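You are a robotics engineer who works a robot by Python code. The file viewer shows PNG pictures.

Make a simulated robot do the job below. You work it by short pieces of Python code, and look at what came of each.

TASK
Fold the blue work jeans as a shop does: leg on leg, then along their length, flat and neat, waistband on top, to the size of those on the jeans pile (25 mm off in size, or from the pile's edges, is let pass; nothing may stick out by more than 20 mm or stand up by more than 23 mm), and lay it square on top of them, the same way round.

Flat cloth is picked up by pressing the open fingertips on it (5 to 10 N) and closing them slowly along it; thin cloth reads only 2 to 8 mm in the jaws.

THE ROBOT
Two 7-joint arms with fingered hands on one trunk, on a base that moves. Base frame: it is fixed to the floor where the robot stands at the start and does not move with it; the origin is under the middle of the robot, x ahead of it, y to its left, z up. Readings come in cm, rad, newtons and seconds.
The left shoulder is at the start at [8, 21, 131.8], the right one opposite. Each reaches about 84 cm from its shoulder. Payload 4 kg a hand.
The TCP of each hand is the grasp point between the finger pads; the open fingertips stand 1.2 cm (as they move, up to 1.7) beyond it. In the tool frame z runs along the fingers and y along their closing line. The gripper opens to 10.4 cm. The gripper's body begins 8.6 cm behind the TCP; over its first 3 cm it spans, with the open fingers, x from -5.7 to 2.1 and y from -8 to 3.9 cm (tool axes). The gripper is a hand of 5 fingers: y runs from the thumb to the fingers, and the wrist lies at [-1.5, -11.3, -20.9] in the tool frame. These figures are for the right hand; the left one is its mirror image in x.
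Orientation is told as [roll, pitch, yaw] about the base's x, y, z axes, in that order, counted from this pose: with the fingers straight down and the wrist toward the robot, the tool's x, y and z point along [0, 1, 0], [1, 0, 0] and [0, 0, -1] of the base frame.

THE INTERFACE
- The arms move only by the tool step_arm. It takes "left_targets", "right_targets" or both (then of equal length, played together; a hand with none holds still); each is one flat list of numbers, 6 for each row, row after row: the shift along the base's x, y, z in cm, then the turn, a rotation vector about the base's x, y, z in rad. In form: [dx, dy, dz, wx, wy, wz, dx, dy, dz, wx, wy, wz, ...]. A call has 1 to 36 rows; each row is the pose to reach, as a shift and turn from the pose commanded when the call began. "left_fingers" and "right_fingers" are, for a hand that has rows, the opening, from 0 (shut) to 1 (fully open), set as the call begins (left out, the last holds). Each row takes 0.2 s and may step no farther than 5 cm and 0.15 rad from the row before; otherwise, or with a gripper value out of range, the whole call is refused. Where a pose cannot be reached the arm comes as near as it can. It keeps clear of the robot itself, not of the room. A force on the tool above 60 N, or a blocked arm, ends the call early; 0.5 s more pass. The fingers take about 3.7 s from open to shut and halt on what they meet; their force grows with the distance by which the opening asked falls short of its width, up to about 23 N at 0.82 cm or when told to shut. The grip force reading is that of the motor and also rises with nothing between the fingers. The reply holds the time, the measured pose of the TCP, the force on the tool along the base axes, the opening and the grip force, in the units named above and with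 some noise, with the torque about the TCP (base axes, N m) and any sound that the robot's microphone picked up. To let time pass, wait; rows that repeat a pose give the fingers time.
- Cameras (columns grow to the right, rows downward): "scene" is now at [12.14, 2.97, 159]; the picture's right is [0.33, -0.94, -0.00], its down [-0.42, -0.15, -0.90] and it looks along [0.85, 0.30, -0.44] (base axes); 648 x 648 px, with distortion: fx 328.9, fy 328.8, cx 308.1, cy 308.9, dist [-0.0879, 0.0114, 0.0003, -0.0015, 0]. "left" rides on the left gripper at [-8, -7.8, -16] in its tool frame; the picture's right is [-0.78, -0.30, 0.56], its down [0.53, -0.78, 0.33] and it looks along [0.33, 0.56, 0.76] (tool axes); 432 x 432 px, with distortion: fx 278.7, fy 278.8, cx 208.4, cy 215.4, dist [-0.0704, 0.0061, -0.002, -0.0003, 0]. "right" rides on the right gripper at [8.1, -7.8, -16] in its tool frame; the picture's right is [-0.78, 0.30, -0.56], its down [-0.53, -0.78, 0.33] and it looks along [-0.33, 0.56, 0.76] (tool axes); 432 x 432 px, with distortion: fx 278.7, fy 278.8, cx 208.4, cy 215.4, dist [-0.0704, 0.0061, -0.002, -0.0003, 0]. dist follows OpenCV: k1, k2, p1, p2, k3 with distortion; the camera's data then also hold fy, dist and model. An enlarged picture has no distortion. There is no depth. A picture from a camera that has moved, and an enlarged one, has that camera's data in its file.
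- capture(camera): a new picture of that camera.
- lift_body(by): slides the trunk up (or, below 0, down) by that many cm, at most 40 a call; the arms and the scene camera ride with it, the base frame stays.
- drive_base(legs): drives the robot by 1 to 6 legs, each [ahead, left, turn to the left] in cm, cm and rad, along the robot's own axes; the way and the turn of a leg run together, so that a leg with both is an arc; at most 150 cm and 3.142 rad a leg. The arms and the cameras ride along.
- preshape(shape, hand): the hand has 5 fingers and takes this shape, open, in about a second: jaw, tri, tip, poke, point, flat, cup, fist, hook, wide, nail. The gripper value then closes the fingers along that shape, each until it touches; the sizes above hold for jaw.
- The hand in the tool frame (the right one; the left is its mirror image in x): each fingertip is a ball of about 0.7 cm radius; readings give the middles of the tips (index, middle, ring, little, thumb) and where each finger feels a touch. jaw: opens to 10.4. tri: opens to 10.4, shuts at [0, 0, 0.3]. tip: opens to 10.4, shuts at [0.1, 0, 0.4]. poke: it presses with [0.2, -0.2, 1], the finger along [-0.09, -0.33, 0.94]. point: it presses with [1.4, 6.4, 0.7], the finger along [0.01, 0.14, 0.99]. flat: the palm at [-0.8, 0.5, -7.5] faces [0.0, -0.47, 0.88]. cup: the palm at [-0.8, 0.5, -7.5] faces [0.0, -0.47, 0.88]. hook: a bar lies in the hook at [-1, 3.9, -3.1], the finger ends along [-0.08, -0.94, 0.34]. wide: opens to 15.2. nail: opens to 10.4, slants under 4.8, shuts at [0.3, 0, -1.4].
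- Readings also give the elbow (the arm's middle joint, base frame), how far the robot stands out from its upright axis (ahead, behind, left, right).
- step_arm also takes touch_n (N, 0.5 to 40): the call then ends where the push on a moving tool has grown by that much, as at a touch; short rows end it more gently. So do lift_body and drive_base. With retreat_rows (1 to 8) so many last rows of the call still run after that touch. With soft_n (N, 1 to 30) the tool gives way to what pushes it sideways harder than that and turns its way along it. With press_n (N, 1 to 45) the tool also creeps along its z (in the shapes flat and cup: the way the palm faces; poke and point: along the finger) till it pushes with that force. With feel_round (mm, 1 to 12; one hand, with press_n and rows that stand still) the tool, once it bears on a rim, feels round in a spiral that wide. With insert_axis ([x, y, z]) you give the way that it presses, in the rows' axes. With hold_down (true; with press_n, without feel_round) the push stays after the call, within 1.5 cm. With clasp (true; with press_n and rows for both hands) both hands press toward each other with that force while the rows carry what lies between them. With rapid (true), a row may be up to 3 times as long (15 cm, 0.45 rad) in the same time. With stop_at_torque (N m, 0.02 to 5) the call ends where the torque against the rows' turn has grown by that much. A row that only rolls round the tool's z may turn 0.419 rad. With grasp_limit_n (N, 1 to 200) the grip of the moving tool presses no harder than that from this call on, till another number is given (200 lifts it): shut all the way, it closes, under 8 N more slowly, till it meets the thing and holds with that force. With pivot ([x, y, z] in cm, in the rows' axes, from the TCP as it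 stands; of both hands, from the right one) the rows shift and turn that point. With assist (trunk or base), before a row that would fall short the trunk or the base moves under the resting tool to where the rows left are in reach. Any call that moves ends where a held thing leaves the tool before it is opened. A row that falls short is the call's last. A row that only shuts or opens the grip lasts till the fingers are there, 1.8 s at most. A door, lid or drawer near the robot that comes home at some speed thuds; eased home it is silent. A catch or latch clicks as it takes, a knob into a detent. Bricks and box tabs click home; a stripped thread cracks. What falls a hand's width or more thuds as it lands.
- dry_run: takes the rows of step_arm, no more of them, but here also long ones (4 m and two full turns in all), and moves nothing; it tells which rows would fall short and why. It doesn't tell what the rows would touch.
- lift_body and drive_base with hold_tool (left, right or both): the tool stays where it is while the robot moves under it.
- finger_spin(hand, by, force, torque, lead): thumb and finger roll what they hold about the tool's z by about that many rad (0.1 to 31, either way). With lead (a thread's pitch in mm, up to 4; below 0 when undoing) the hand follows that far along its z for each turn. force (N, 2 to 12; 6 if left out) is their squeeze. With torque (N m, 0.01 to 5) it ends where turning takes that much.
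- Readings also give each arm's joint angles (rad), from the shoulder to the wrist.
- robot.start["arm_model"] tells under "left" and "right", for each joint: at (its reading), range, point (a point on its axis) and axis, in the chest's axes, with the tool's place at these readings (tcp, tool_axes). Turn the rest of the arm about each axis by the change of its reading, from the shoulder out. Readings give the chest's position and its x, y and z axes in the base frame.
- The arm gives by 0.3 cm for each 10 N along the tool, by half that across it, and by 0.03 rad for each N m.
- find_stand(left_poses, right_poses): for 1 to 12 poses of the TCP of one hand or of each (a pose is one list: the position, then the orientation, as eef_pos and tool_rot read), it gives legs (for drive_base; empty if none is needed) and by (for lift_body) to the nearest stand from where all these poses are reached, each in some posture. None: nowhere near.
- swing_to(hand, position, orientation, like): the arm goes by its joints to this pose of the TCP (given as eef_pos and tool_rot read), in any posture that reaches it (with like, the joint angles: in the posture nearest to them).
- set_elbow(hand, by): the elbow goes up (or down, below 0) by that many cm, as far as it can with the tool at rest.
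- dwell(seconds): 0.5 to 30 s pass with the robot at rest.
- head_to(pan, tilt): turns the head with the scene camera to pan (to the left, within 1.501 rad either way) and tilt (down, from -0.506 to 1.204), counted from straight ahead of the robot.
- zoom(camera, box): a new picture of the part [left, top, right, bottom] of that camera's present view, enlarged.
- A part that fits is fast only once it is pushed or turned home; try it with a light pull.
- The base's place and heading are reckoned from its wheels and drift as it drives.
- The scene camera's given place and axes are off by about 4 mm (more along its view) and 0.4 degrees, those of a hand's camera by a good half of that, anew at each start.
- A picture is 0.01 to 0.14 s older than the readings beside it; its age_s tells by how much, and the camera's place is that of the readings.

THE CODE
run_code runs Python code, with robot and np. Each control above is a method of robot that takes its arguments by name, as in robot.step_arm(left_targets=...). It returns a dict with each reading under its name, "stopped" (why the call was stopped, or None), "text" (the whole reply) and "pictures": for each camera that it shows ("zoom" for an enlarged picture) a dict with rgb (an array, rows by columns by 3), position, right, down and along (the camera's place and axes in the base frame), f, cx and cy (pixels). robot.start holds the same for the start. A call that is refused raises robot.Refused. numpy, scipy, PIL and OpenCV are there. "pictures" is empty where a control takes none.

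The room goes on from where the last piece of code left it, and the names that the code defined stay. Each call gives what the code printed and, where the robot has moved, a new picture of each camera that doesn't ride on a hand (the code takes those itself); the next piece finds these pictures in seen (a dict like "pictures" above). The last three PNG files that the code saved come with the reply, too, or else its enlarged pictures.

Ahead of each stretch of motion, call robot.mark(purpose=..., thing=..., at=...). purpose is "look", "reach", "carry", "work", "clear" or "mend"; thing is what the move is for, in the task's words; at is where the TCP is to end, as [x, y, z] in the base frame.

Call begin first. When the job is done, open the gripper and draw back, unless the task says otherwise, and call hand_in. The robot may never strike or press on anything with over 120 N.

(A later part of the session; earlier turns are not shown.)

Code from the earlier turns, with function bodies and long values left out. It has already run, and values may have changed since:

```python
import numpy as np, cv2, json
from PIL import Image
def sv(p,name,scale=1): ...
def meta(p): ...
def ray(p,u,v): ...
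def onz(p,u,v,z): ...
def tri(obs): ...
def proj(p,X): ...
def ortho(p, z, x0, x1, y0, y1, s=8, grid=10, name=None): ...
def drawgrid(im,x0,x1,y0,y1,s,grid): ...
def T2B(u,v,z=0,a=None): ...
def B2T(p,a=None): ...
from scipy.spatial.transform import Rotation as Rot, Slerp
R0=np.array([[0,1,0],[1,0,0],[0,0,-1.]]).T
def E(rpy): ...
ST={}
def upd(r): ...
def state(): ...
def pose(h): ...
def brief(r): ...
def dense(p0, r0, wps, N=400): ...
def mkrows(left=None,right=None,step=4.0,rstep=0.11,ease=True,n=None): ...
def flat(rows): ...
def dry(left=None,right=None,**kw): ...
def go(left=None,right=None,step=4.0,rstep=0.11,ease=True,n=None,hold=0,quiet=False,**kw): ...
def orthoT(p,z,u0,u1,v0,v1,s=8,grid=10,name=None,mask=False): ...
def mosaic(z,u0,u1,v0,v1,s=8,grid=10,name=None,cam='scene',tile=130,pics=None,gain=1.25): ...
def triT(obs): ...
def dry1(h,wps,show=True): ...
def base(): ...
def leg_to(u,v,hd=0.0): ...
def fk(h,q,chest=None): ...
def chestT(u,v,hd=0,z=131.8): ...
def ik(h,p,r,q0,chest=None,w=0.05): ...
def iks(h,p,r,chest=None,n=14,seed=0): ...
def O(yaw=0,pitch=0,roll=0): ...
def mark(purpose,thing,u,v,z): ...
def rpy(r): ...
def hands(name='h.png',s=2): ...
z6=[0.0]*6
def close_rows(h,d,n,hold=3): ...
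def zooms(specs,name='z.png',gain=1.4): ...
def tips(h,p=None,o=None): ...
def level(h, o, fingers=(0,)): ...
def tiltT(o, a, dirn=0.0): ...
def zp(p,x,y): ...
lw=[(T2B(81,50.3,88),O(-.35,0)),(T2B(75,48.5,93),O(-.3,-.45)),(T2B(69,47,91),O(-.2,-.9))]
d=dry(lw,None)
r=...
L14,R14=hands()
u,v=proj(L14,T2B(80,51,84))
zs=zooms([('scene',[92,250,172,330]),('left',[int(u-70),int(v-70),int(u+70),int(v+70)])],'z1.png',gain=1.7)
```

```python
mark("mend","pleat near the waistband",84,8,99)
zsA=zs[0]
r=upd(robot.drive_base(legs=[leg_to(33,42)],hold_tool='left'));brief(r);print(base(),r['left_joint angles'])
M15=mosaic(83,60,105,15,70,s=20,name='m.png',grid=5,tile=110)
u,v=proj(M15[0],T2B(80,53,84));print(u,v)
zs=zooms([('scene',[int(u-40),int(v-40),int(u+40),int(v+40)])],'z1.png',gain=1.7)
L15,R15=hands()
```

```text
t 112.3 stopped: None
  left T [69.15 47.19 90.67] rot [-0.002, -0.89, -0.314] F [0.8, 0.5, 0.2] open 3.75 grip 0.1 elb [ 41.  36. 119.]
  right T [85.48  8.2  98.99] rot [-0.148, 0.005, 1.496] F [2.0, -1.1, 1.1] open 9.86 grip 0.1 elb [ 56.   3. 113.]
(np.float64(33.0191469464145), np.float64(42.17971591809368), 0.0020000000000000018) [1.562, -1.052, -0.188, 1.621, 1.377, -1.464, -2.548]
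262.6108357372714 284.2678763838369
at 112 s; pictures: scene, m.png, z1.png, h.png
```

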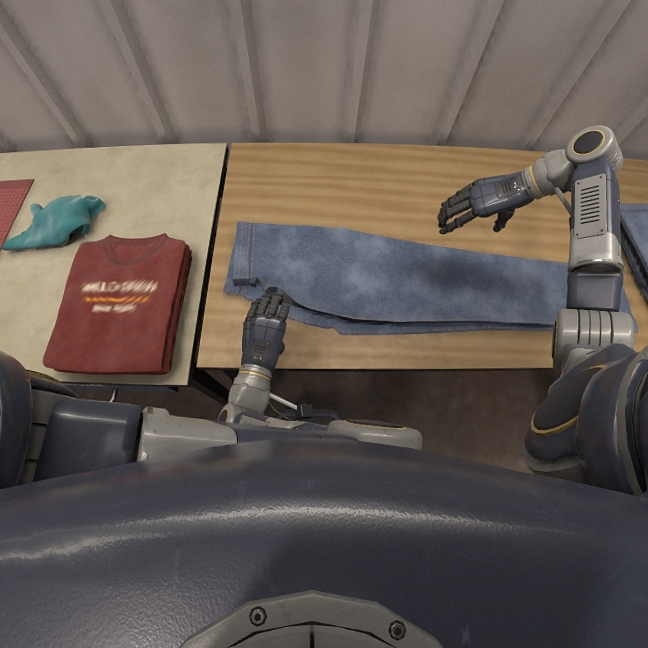

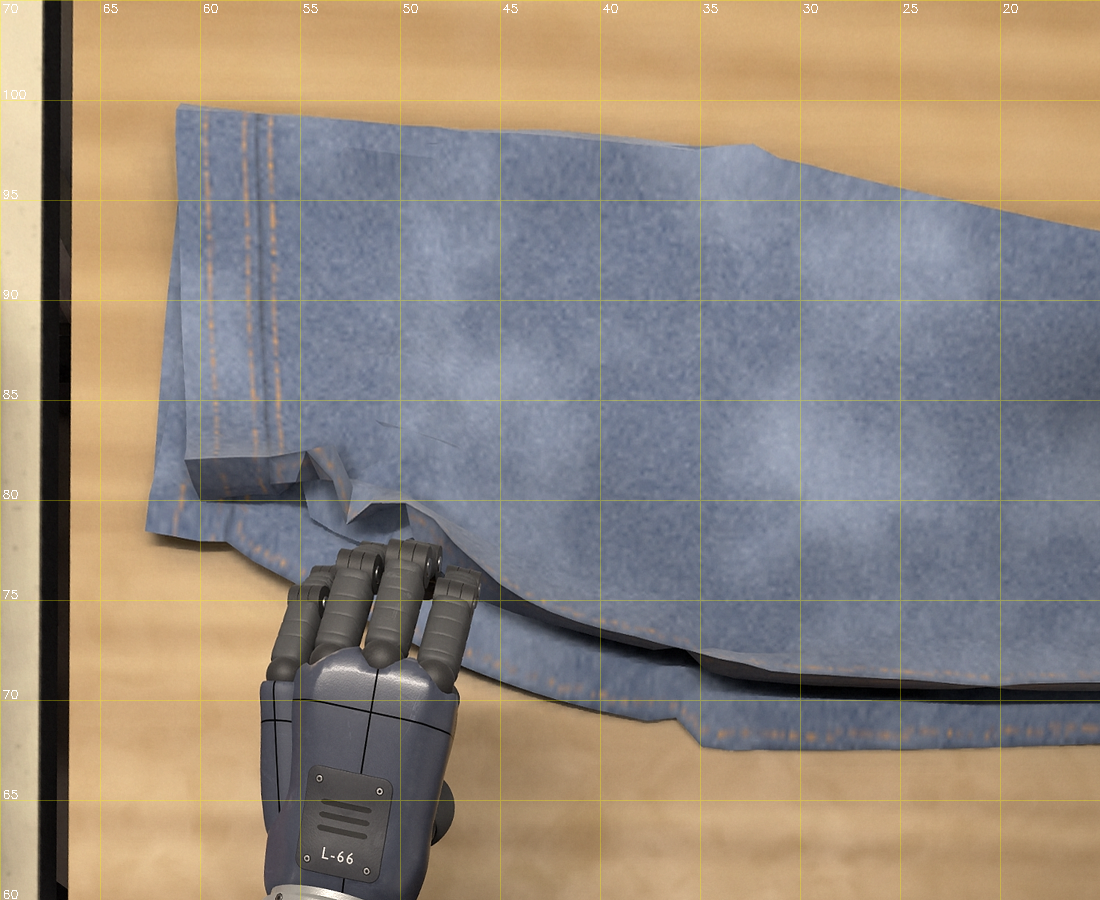

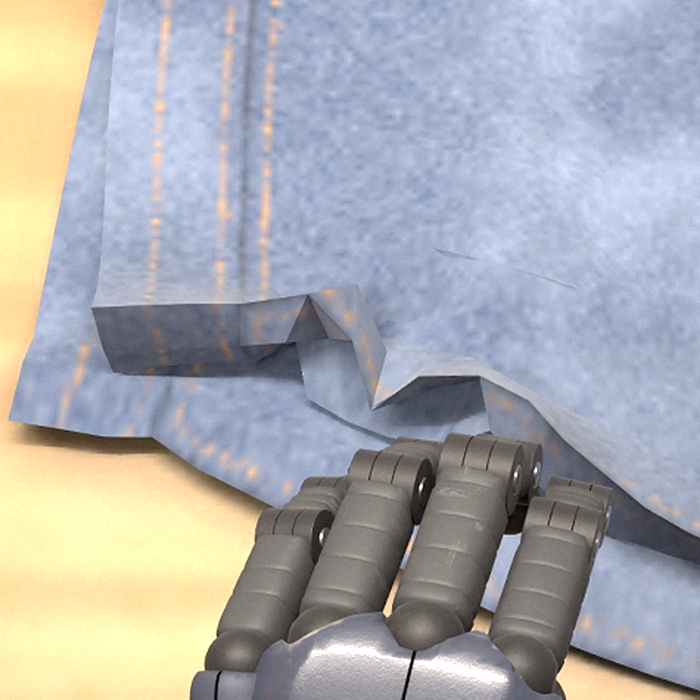

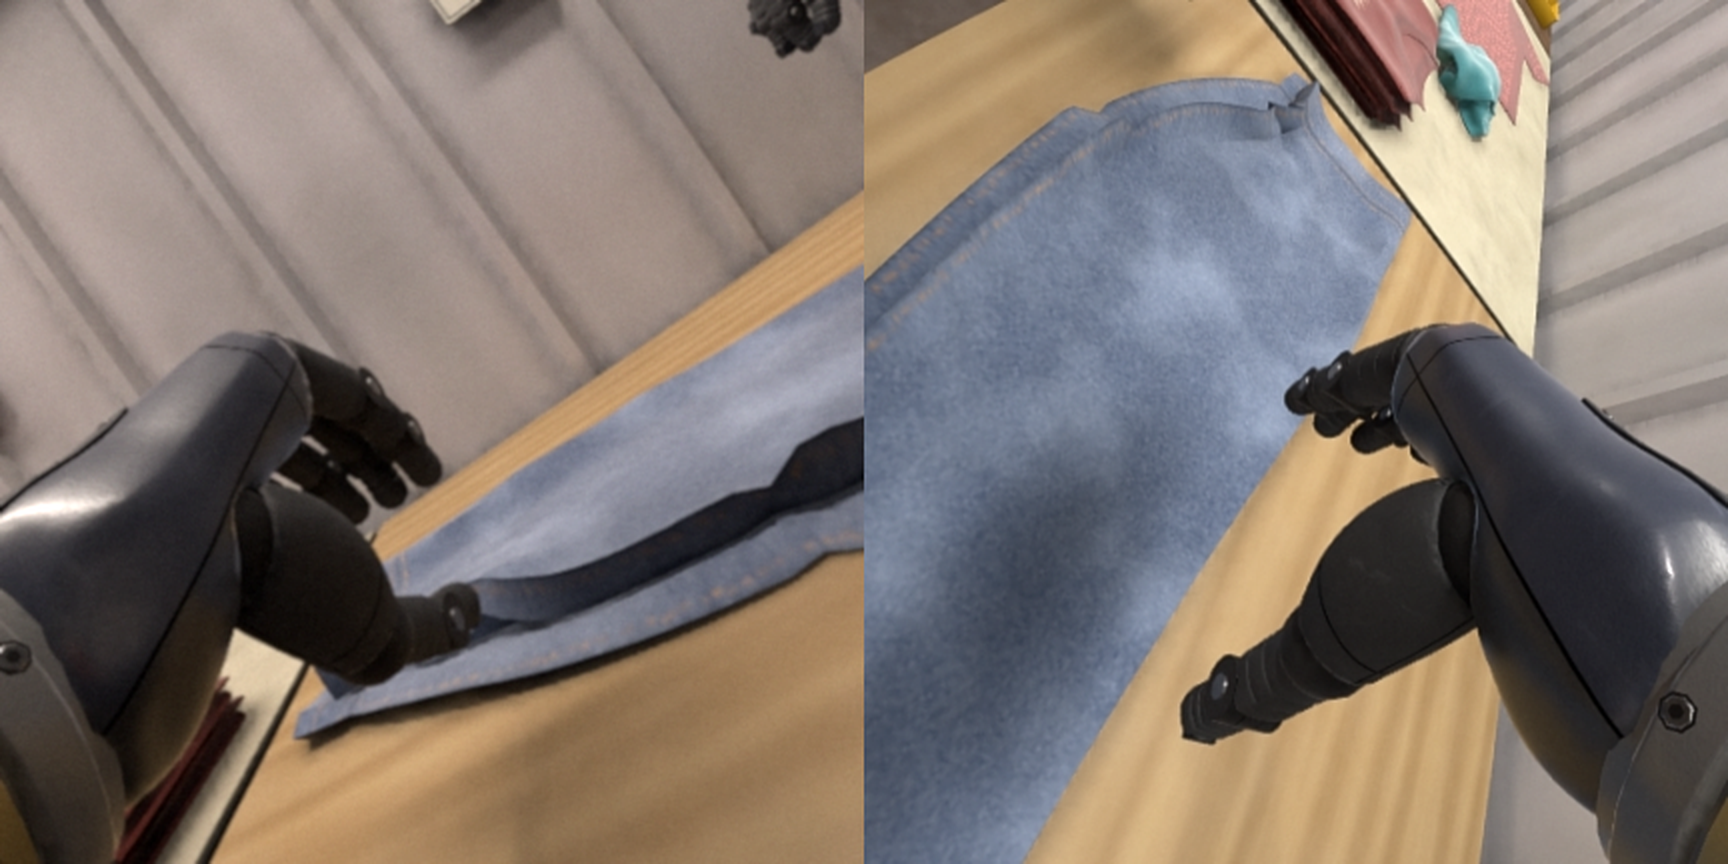

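```python
zsB=zs[0]
for nm,a,b in [('A',(245,216),(309,295)),('B',(311,207),(357,285)),('D',(310,320),(374,407)),('E',(396,290),(481,376)),('corner top',(42,228),(93,306)),('corner bot',(88,287),(114,372)),('H',(205,264),(254,345)),('I',(270,314),(305,400)),('dimple',(403,175),(433,248)),('dimple2',(530,210),(578,289))]:
    print(nm,triT([zp(zsA,*a),zp(zsB,*b)]))
zs=zooms([('right',[170,10,250,90]),('left',[290,170,432,312])],'z1.png',gain=1.9)
u,v=proj(M15[0],T2B(70,28,84))
zooms([('scene',[int(u-50),int(v-50),int(u+50),int(v+50)]),('right',[60,30,180,150])],'z2.png',gain=1.9);
```

```text
A (array([80.91, 54.2 , 85.49]), [0.09, 0.09])
B (array([81.92, 53.1 , 84.3 ]), [0.08, 0.08])
D (array([78.27, 52.46, 83.94]), [0.09, 0.09])
E (array([78.67, 49.45, 85.06]), [0.08, 0.08])
corner top (array([80.47, 60.03, 85.58]), [0.12, 0.12])
corner bot (array([79.74, 59.88, 83.23]), [0.07, 0.07])
H (array([79.99, 55.83, 84.28]), [0.11, 0.11])
I (array([79.21, 54.62, 82.54]), [0.09, 0.09])
dimple (array([83.64, 51.17, 83.34]), [0.1, 0.1])
dimple2 (array([82.38, 47.03, 83.32]), [0.06, 0.06])
at 112 s; pictures: z1.png, z2.png
```

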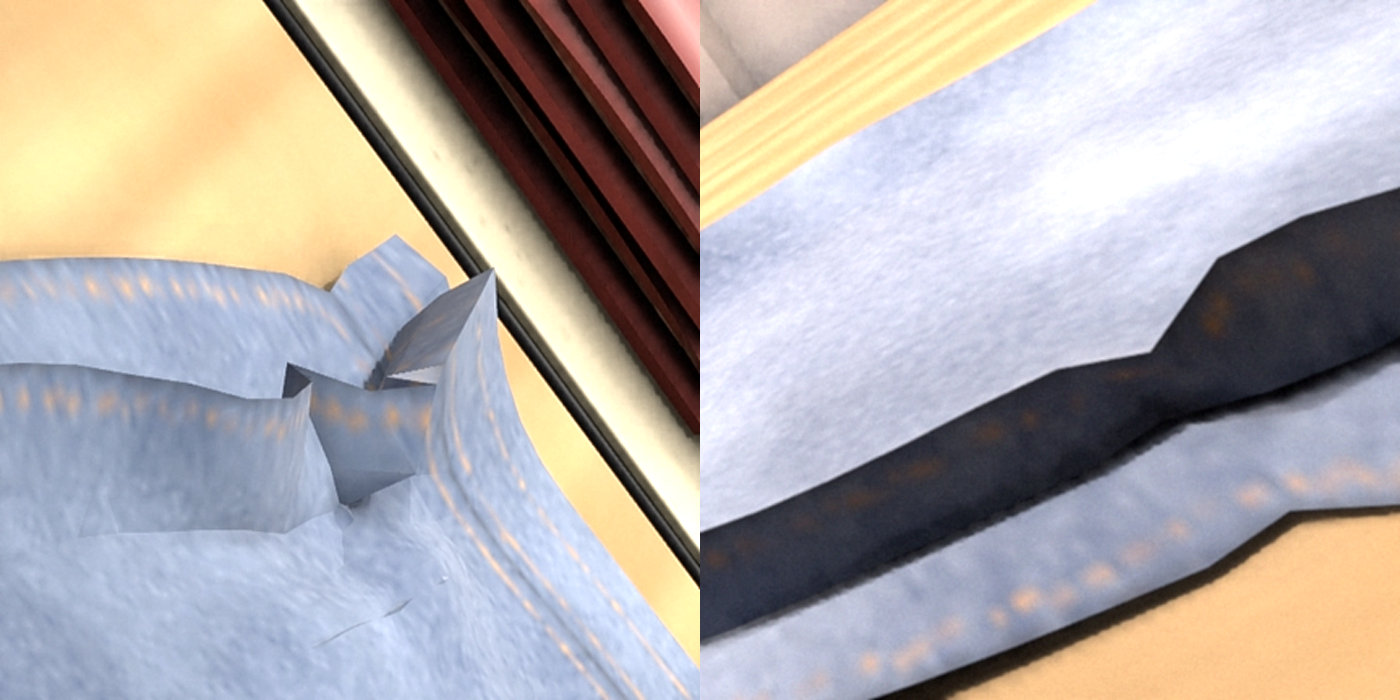

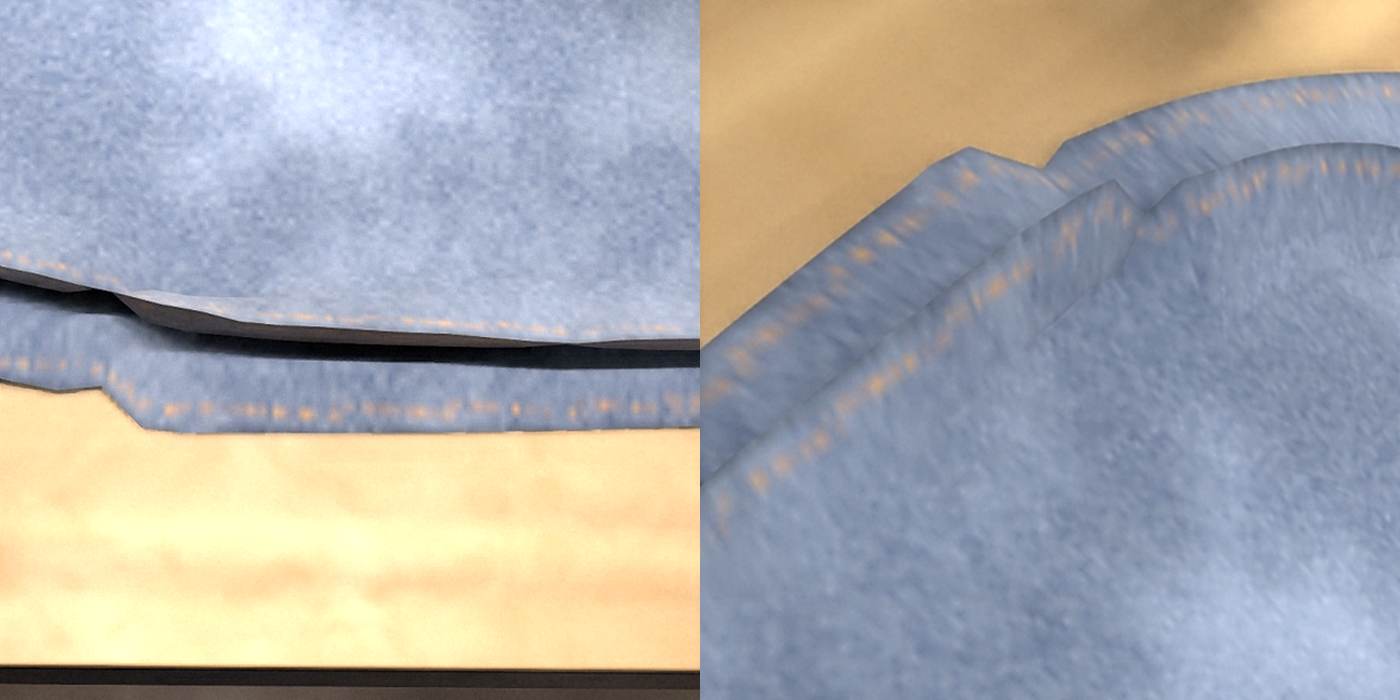

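```python
def swingcheck(h,p,o,q_seed,n=9,show=True):
    q,e=ik(h,p,o,np.array(q_seed));q0=np.array(ST[h+'_joint angles']);print(q.round(2),round(e,3))
    for s in np.linspace(0,1,n):
        t,ax,pts=fk(h,q0+(q-q0)*s)
        body=[t+ax@np.array(x)*1 for x in ([0,0,1],[0,-8,-10],[-8 if h=='left' else 8,-7.8,-16])]
        if show: print(B2T(t).round(1),Rot.from_matrix(ax@R0.T).as_euler('xyz').round(2),'elb',B2T(pts[3]).round(0),'wr',B2T(pts[5]).round(0),'minz',round(min(b[2] for b in body),1))
    return q
pL=T2B(76,51,92);oL=O(-.35,-.3)
for s in iks('left',pL,oL): print(s)
q=swingcheck('left',pL,oL,[0.6,0.3,-1.0,1.6,1.2,-1.0,0])
dry([(pL,oL),(T2B(78.5,50.6,84.3),oL)],[(T2B(90,44,92),O(1.2)),(T2B(91,46.5,84),O(1.2))])
```

```text
(0.63, [0.61, -0.35, -0.64, 1.94, 0.22, -0.79, -0.54], [31.0, 57.0, 104.0])
(0.63, [0.47, -0.32, -0.54, 1.94, 0.21, -0.77, -0.46], [31.0, 59.0, 104.0])
(0.63, [0.43, -0.31, -0.52, 1.94, 0.2, -0.77, -0.44], [31.0, 59.0, 104.0])
(0.63, [0.17, -0.28, -0.32, 1.94, 0.17, -0.76, -0.32], [31.0, 62.0, 104.0])
(0.63, [-0.01, -0.27, -0.19, 1.94, 0.16, -0.75, -0.25], [31.0, 63.0, 104.0])
(0.63, [-0.81, -0.3, 0.44, 1.94, 0.06, -0.72, 0.07], [33.0, 70.0, 104.0])
(0.03, [1.35, -0.75, -0.91, 1.94, -2.84, 0.93, 1.92], [35.0, 43.0, 111.0])
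(0.02, [1.22, -0.65, -0.9, 1.94, -2.84, 0.89, 2.08], [33.0, 46.0, 109.0])
(0.02, [1.22, -0.65, -0.9, 1.94, -2.84, 0.89, 2.07], [33.0, 46.0, 109.0])
(0.02, [0.66, 1.34, -2.48, 1.94, 2.84, 1.0, -1.09], [64.0, 82.0, 127.0])
[ 0.56 -0.34 -0.61  1.94  0.22 -0.78 -0.51] 0.0
[68.9 47.3 90.7] [ 0.   -0.89 -0.32] elb [ 41.  36. 119.] wr [46. 54. 95.] minz 90.1
[67.2 46.4 88.1] [-0.14 -0.75 -0.39] elb [ 37.  38. 116.] wr [47. 57. 95.] minz 87.4
[65.6 46.6 85.8] [-0.22 -0.59 -0.47] elb [ 34.  40. 114.] wr [48. 59. 96.] minz 85.0
[64.7 47.8 84.1] [-0.25 -0.43 -0.53] elb [ 32.  42. 112.] wr [50. 61. 98.] minz 83.3
[65.  49.5 83.3] [-0.23 -0.29 -0.55] elb [ 30.  45. 110.] wr [53. 62. 99.] minz 82.4
[66.5 51.3 83.6] [-0.19 -0.2  -0.55] elb [ 29.  49. 108.] wr [ 55.  63. 101.] minz 82.6
[69.1 52.4 85.1] [-0.12 -0.16 -0.52] elb [ 29.  52. 107.] wr [ 57.  62. 104.] minz 84.1
[72.5 52.5 87.9] [-0.05 -0.2  -0.49] elb [ 30.  55. 105.] wr [ 59.  60. 106.] minz 86.9
[76. 51. 92.] [-0.   -0.3  -0.46] elb [ 31.  58. 104.] wr [ 61.  58. 109.] minz 91.0
14 rows: every row is in reach
left fingertips at the last pose, as now bent (base frame): [[85.6, 40.1, 84.7], [86.3, 41.6, 84.8], [87.0, 43.0, 85.1], [87.5, 44.5, 86.3], [81.3, 42.8, 83.2]]
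right fingertips at the last pose, as now bent (base frame): [[97.7, 41.8, 83.7], [99.2, 41.1, 83.6], [100.8, 40.4, 84.0], [102.0, 39.4, 85.9], [92.8, 31.0, 83.9]]
at 112 s; pictures: scene
```

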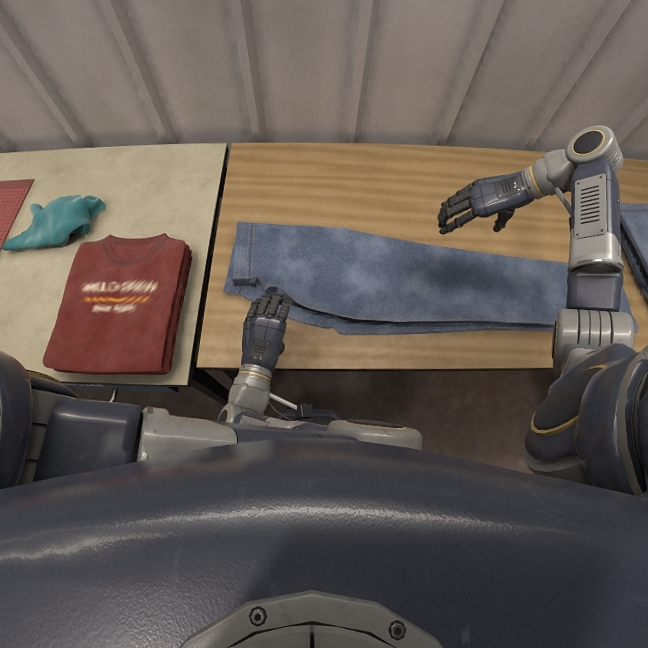

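```python
mark("mend","pleat near the waistband",91,46.5,83.7)
oR=O(1.2)
lw=[(T2B(73,49.5,92),O(-.3,-.55)),(T2B(77,51,89),oL)];rw=[(T2B(89,36,95),O(1.3)),(T2B(91,45.5,89),oR),(T2B(91,46.5,85),oR)]
d=dry(lw,rw,n=18)
r=go(lw,rw,n=18,left_fingers=.3,right_fingers=.15);print(r['left_joint angles'])
r=go(None,[(T2B(91,46.5,83),oR)],step=.3,ease=False,touch_n=6);print(tips('right').round(2))
L16,R16=hands()
u,v=proj(L16,T2B(79.5,52,84.3))
u2,v2=proj(R16,T2B(79.5,52,84.3));print(u,v,u2,v2)
zs=zooms([('left',[int(u-70),int(v-70),int(u+70),int(v+70)]),('right',[int(np.clip(u2-70,0,292)),int(np.clip(v2-70,0,292)),int(np.clip(u2-70,0,292))+140,int(np.clip(v2-70,0,292))+140])],'z1.png',gain=1.9)
```

```text
18 rows: every row is in reach
left fingertips at the last pose, as now bent (base frame): [[84.1, 40.6, 89.4], [84.8, 42.2, 89.5], [85.5, 43.6, 89.8], [86.1, 45.0, 91.0], [79.9, 43.4, 87.9]]
right fingertips at the last pose, as now bent (base frame): [[97.7, 41.8, 84.7], [99.2, 41.1, 84.6], [100.8, 40.4, 85.0], [102.0, 39.4, 86.9], [92.8, 31.0, 84.9]]
t 116.3 stopped: None
  left T [76.97 51.08 89.04] rot [-0.002, -0.3, -0.459] F [0.5, -0.4, -1.3] open 3.08 grip 0.1 elb [ 38.  40. 113.]
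  right T [90.94 46.61 85.05] rot [0.004, 0.0, 1.093] F [-0.3, -1.0, 1.6] open 1.51 grip 0.0 elb [ 62.  21. 110.]
  | left joints allow a turn about the tool's z of: [0.873, -0.698]
  | right joints allow a turn about the tool's z of: [2.094, -0.349]
[1.517, -0.838, -0.873, 1.836, 0.368, -0.932, -1.475]
t 118.2 stopped: stopped in row 7 (right hand): the force on the tool changed by as much as was asked; the commanded pose now lies on the row's line, as far along as the tool got
  left T [77.   51.04 89.  ] rot [0.0, -0.302, -0.459] F [-0.2, -1.3, -0.1] open 3.08 grip 0.0 elb [ 38.  40. 113.]
  right T [91.09 46.5  83.75] rot [-0.005, 0.002, 1.084] F [1.4, -1.5, 5.2] open 1.73 grip 0.0 elb [ 62.  21. 110.]
  | right joints allow a turn about the tool's z of: [2.094, -0.349]
  | stopped in row 7 (right hand): the force on the tool changed by as much as was asked; the commanded pose now lies on the row's line, as far along as the tool got
[[91.   48.16 83.27]
 [92.64 47.49 83.39]
 [94.16 46.88 83.76]
 [95.69 46.62 85.03]
 [90.43 44.94 83.47]]
228.1109909304621 281.5761399365466 35.58143464832588 139.32106163039902
at 118 s; pictures: scene, h.png, z1.png
```

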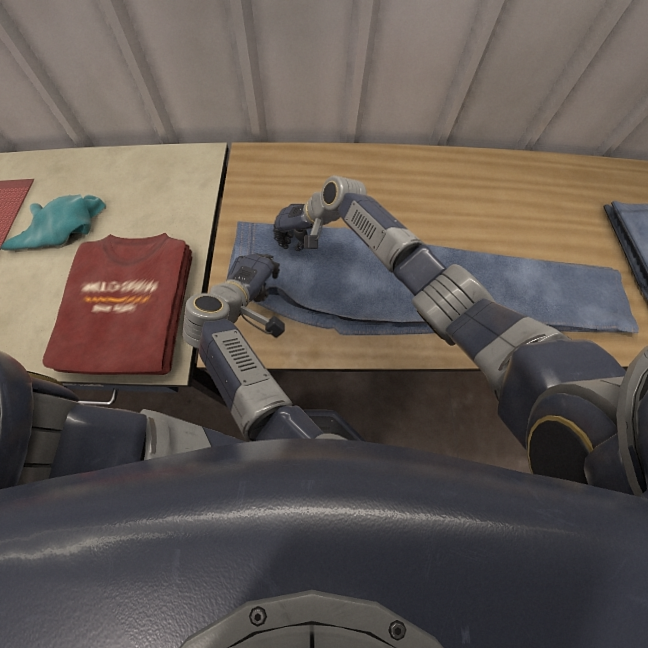

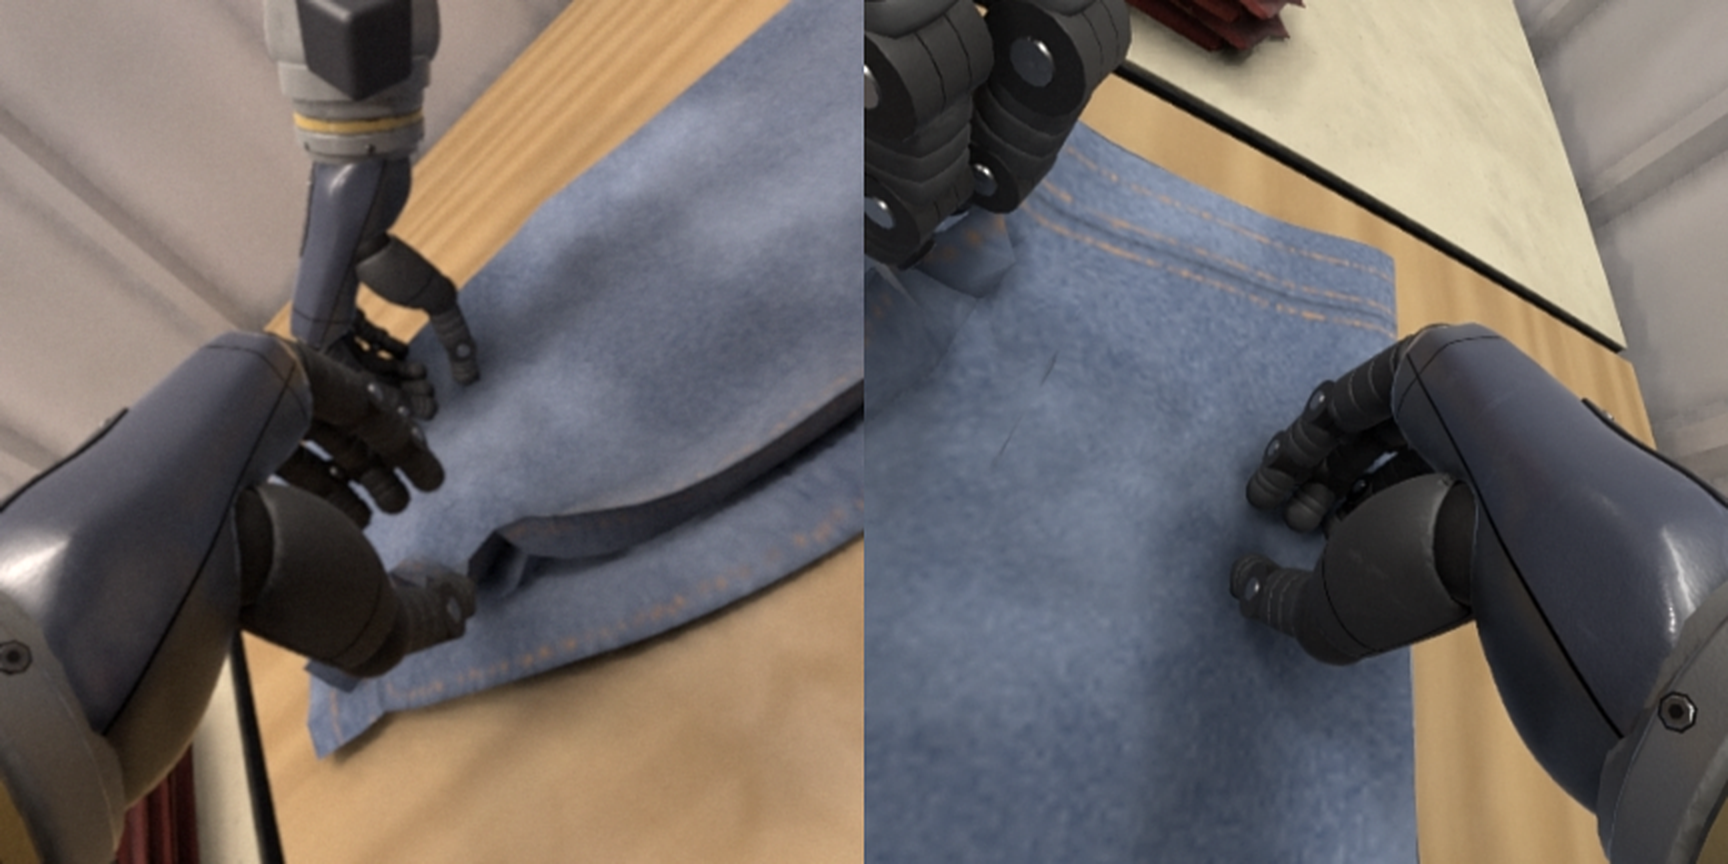

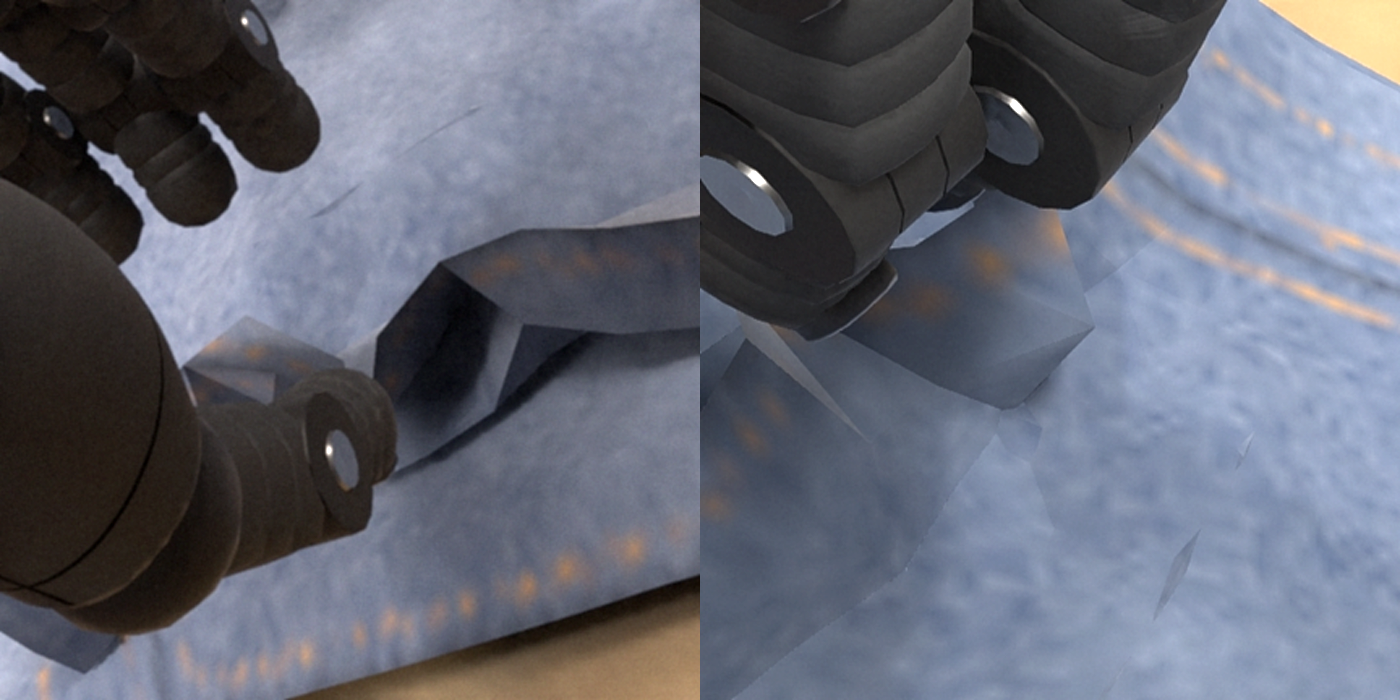

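```python
mark("mend","take the seam at the pleat",79.1,50.4,84.2)
r=upd(robot.step_arm(right_targets=z6*6,press_n=13,hold_down=True));brief(r)
oL=O(-.3,-.25)
r=go([(T2B(78.7,50.5,86.5),oL),(T2B(79.1,50.4,84.25),oL)],None,step=1.0,left_fingers=.22,touch_n=6);print(tips('left').round(2))
L16,R16=hands()
def hz(h,P,half=70):
    p=robot.capture(camera=h)['pictures'][h];W=p['rgb'].shape[0];u,v=proj(p,P);a=int(np.clip(u-half,0,W-2*half));b=int(np.clip(v-half,0,W-2*half));return (h,[a,b,a+2*half,b+2*half])
zs=zooms([hz('left',T2B(79,51,84.3)),hz('right',T2B(79,51,84.3))],'z1.png',gain=1.9)
```

```text
t 119.9 stopped: None
  left T [76.94 51.   89.03] rot [0.0, -0.302, -0.459] F [0.4, -0.6, -0.2] open 3.08 grip 0.1 elb [ 39.  40. 113.]
  right T [91.13 46.56 83.6 ] rot [-0.009, 0.0, 1.084] F [-0.4, -2.4, 12.8] open 1.57 grip 0.0 elb [ 62.  21. 110.]
  | right joints allow a turn about the tool's z of: [2.094, -0.349]
t 122.7 stopped: None
  left T [79.11 50.49 84.28] rot [0.003, -0.246, -0.414] F [1.3, -1.3, -0.6] open 2.21 grip 0.1 elb [ 40.  42. 111.]
  right T [91.16 46.56 83.63] rot [-0.009, 0.0, 1.084] F [-0.6, -1.8, 13.4] open 1.43 grip 0.1 elb [ 62.  21. 110.]
  | left joints allow a turn about the tool's z of: [0.698, -0.698]
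[[80.73 49.41 84.35]
 [81.15 50.97 84.24]
 [81.58 52.52 84.7 ]
 [82.03 53.97 85.92]
 [77.38 51.05 83.58]]
at 123 s; pictures: scene, h.png, z1.png
```

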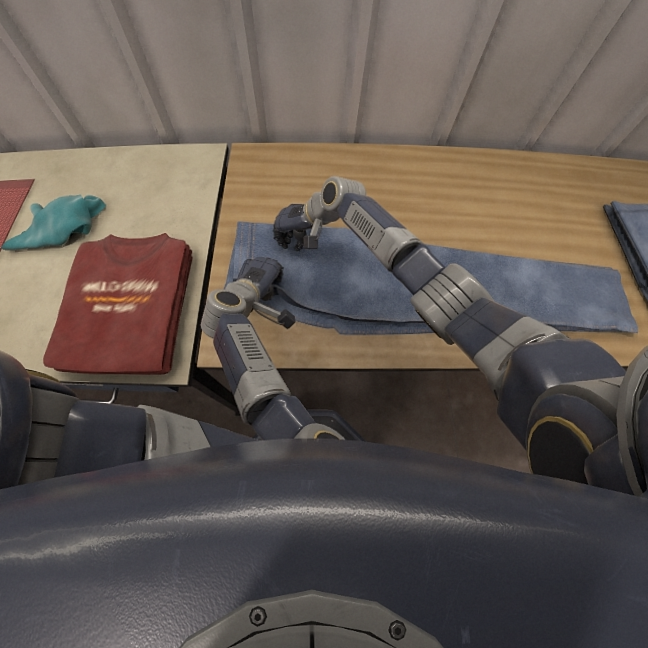

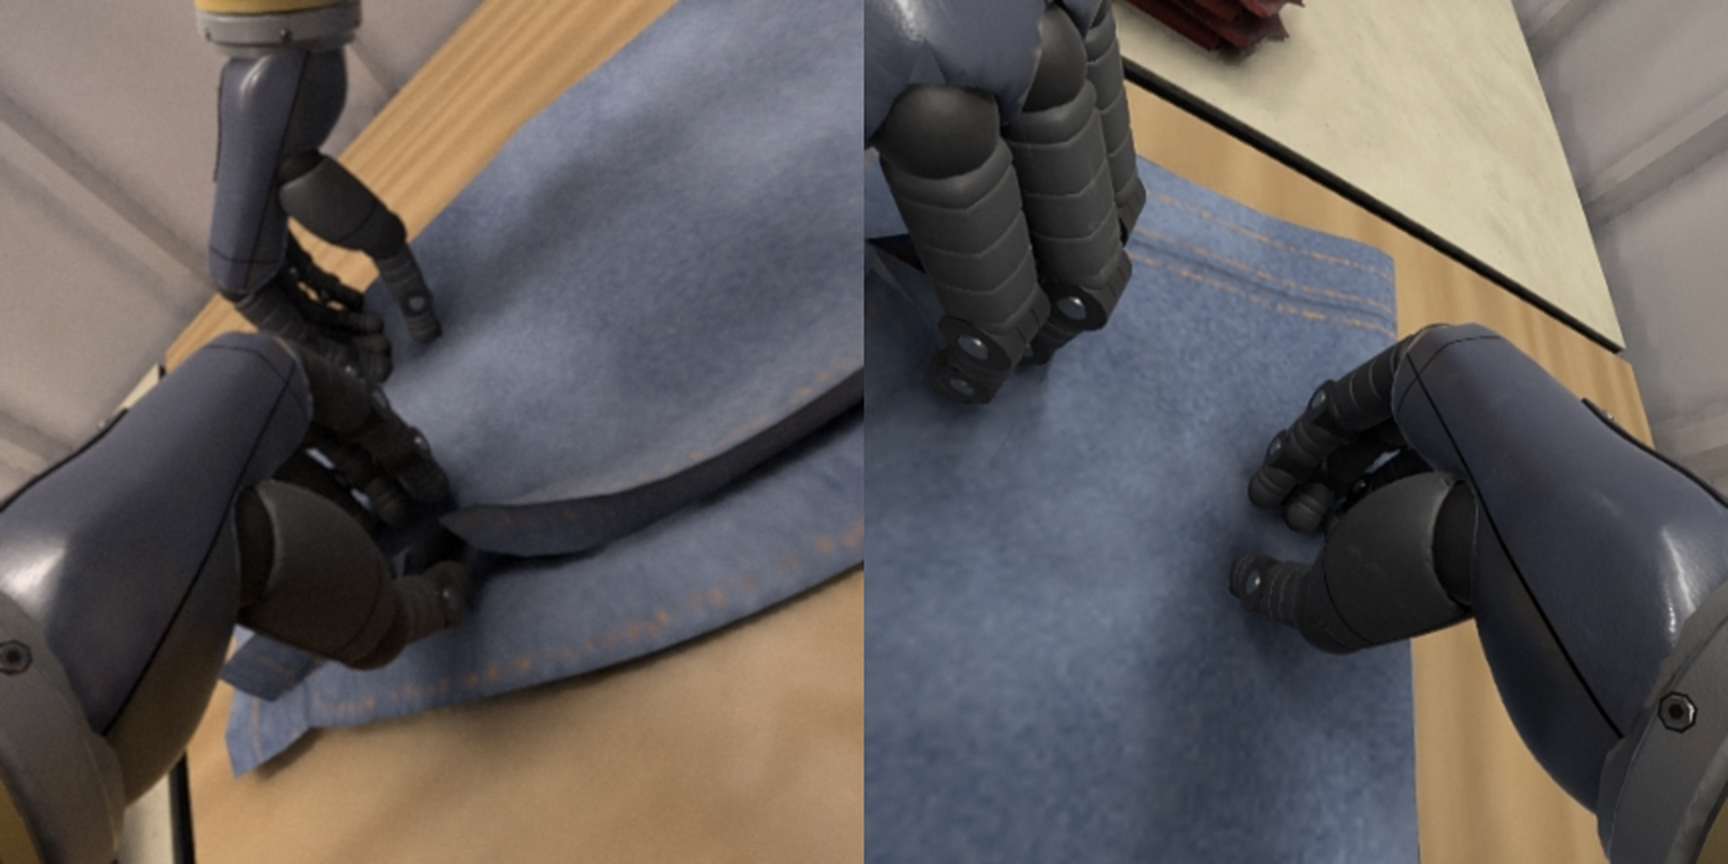

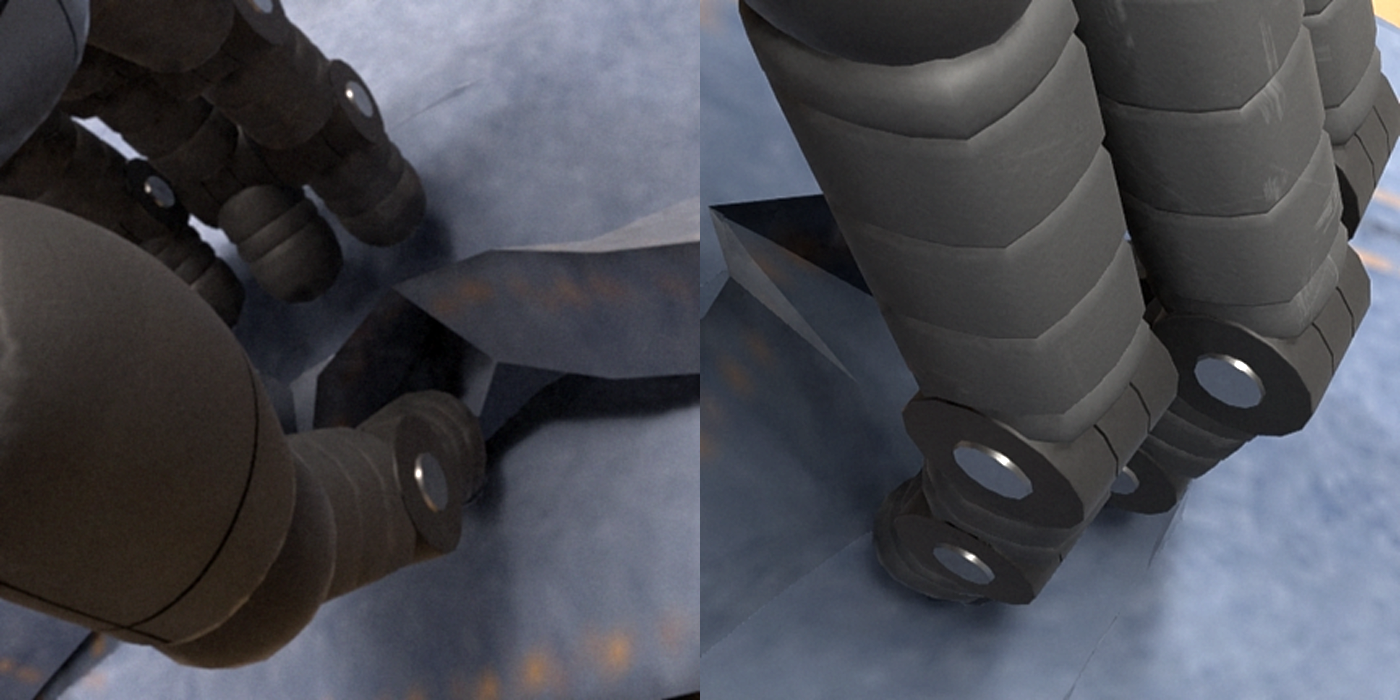

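```python
mark("mend","pull the pleat out",75.5,51.3,85)
r=upd(robot.step_arm(left_targets=z6*6,left_fingers=0,grasp_limit_n=12));brief(r);print(tips('left').round(2))
za=robot.zoom(camera='left',box=hz('left',pose('left')[0])[1])['pictures']['zoom']
r=go([(T2B(76.6,51.1,84.9),O(-.3,-.4))],None,step=.6,rstep=.04,ease=False,touch_n=11);print(tips('left').round(2))
L16,R16=hands()
zb=robot.zoom(camera='left',box=hz('left',pose('left')[0])[1])['pictures']['zoom']
Image.fromarray(np.clip(np.hstack([za['rgb'],zb['rgb']])*1.9,0,255).astype(np.uint8)).resize((1400,700),Image.BICUBIC).save('z1.png')
```

```text
t 125.3 stopped: None
  left T [79.06 50.43 84.27] rot [0.002, -0.246, -0.414] F [2.1, -0.3, -0.2] open 0.0 grip 11.2 elb [ 40.  42. 111.]
  right T [91.21 46.59 83.63] rot [-0.01, -0.002, 1.084] F [0.5, -0.9, 12.6] open 1.59 grip 0.0 elb [ 62.  21. 110.]
  | left joints allow a turn about the tool's z of: [0.698, -0.698]
[[79.36 49.6  83.85]
 [79.85 51.45 84.  ]
 [79.98 53.03 84.2 ]
 [80.24 54.49 85.47]
 [78.26 50.65 83.58]]
t 127.0 stopped: None
  left T [76.74 51.02 84.9 ] rot [-0.003, -0.407, -0.405] F [6.0, -2.1, -0.9] open 0.0 grip 11.9 elb [ 35.  44. 110.]
  right T [91.19 46.63 83.62] rot [-0.009, -0.002, 1.086] F [-0.3, -0.2, 12.9] open 1.54 grip 0.1 elb [ 62.  21. 110.]
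  | left joints allow a turn about the tool's z of: [5.061, -2.618]
[[77.11 50.17 84.57]
 [77.72 51.97 84.65]
 [77.65 53.62 84.83]
 [77.72 55.15 86.06]
 [76.15 51.24 84.18]]
at 127 s; pictures: scene, h.png, z1.png
```

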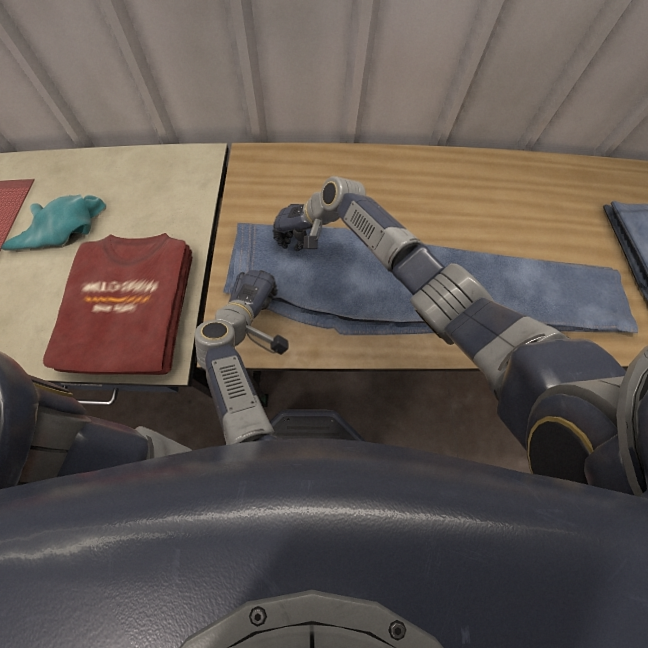

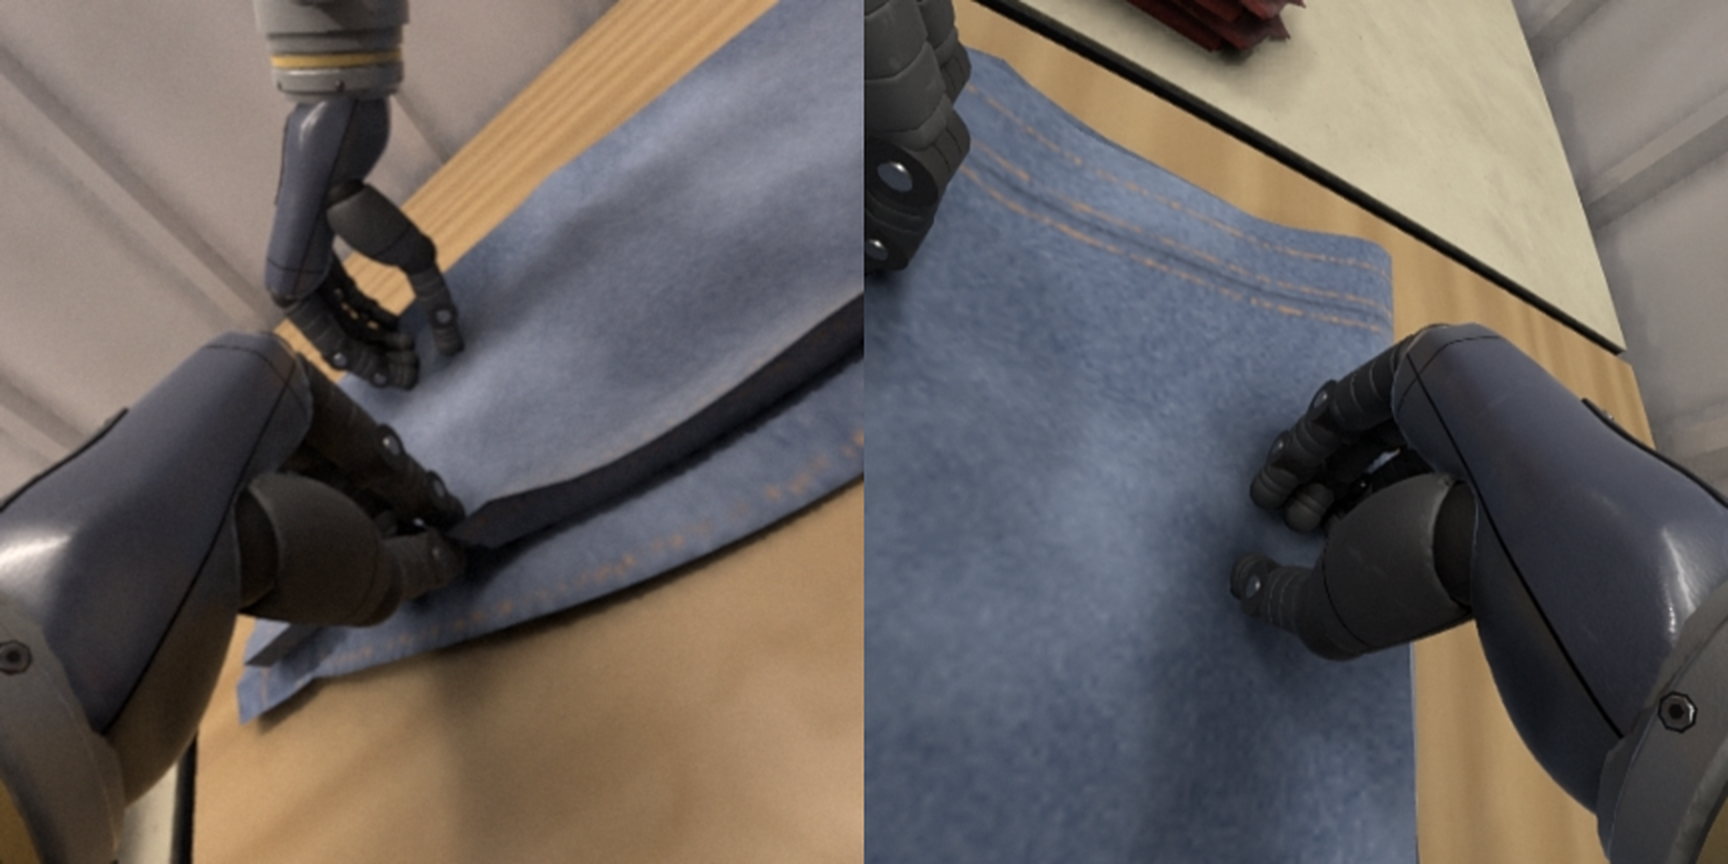

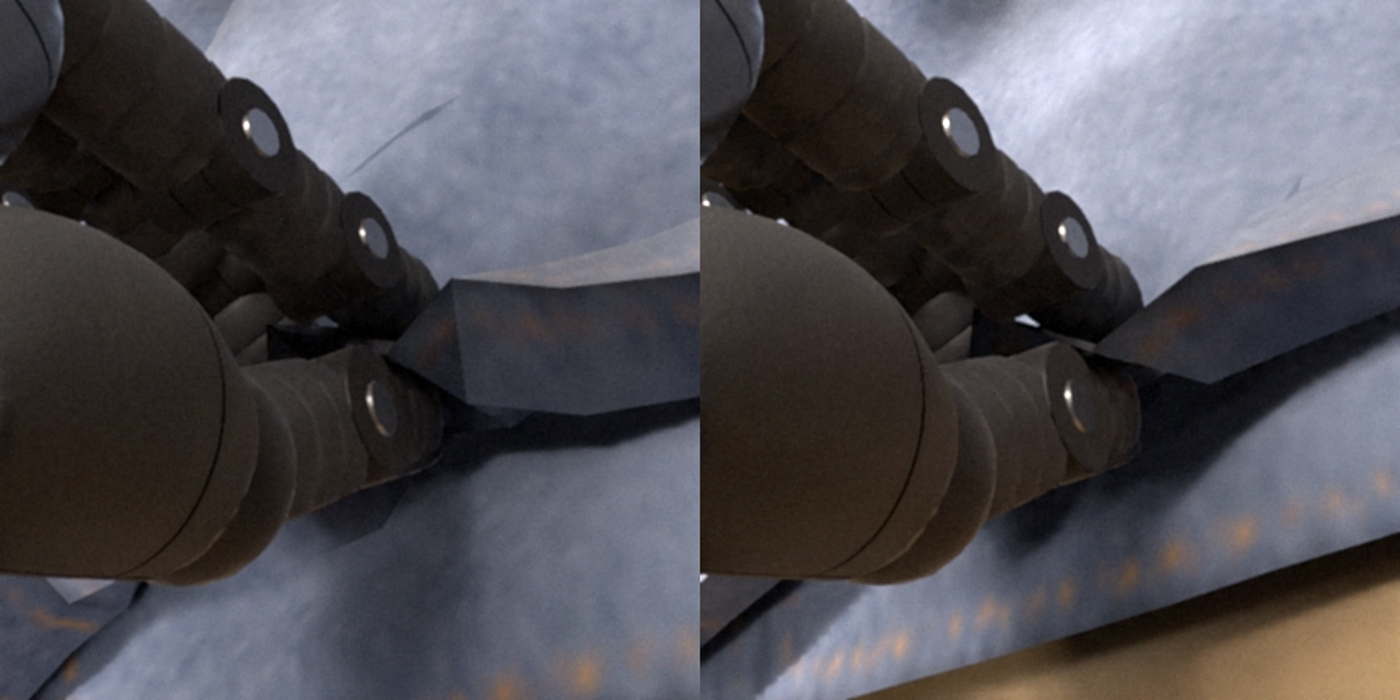

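```python
r=go([(T2B(75.0,51.5,85.0),O(-.3,-.5))],None,step=.35,rstep=.03,ease=False,touch_n=8);print(tips('left').round(2))
L16,R16=hands()
zs=zooms([hz('left',pose('left')[0],90),('scene',[215,215,325,325])],'z1.png',gain=1.8)
```

```text
t 128.7 stopped: None
  left T [75.2  51.51 84.98] rot [0.0, -0.504, -0.408] F [11.9, -4.4, -1.9] open 0.0 grip 12.4 elb [ 33.  44. 110.]
  right T [90.95 46.74 83.61] rot [-0.002, 0.0, 1.087] F [-5.2, 0.3, 13.6] open 1.59 grip 0.1 elb [ 62.  21. 110.]
  | left joints allow a turn about the tool's z of: [5.236, -1.047]
[[75.82 50.37 84.92]
 [76.2  52.44 84.8 ]
 [76.12 54.1  84.93]
 [76.07 55.66 86.11]
 [74.95 51.6  84.49]]
at 129 s; pictures: scene, h.png, z1.png
```

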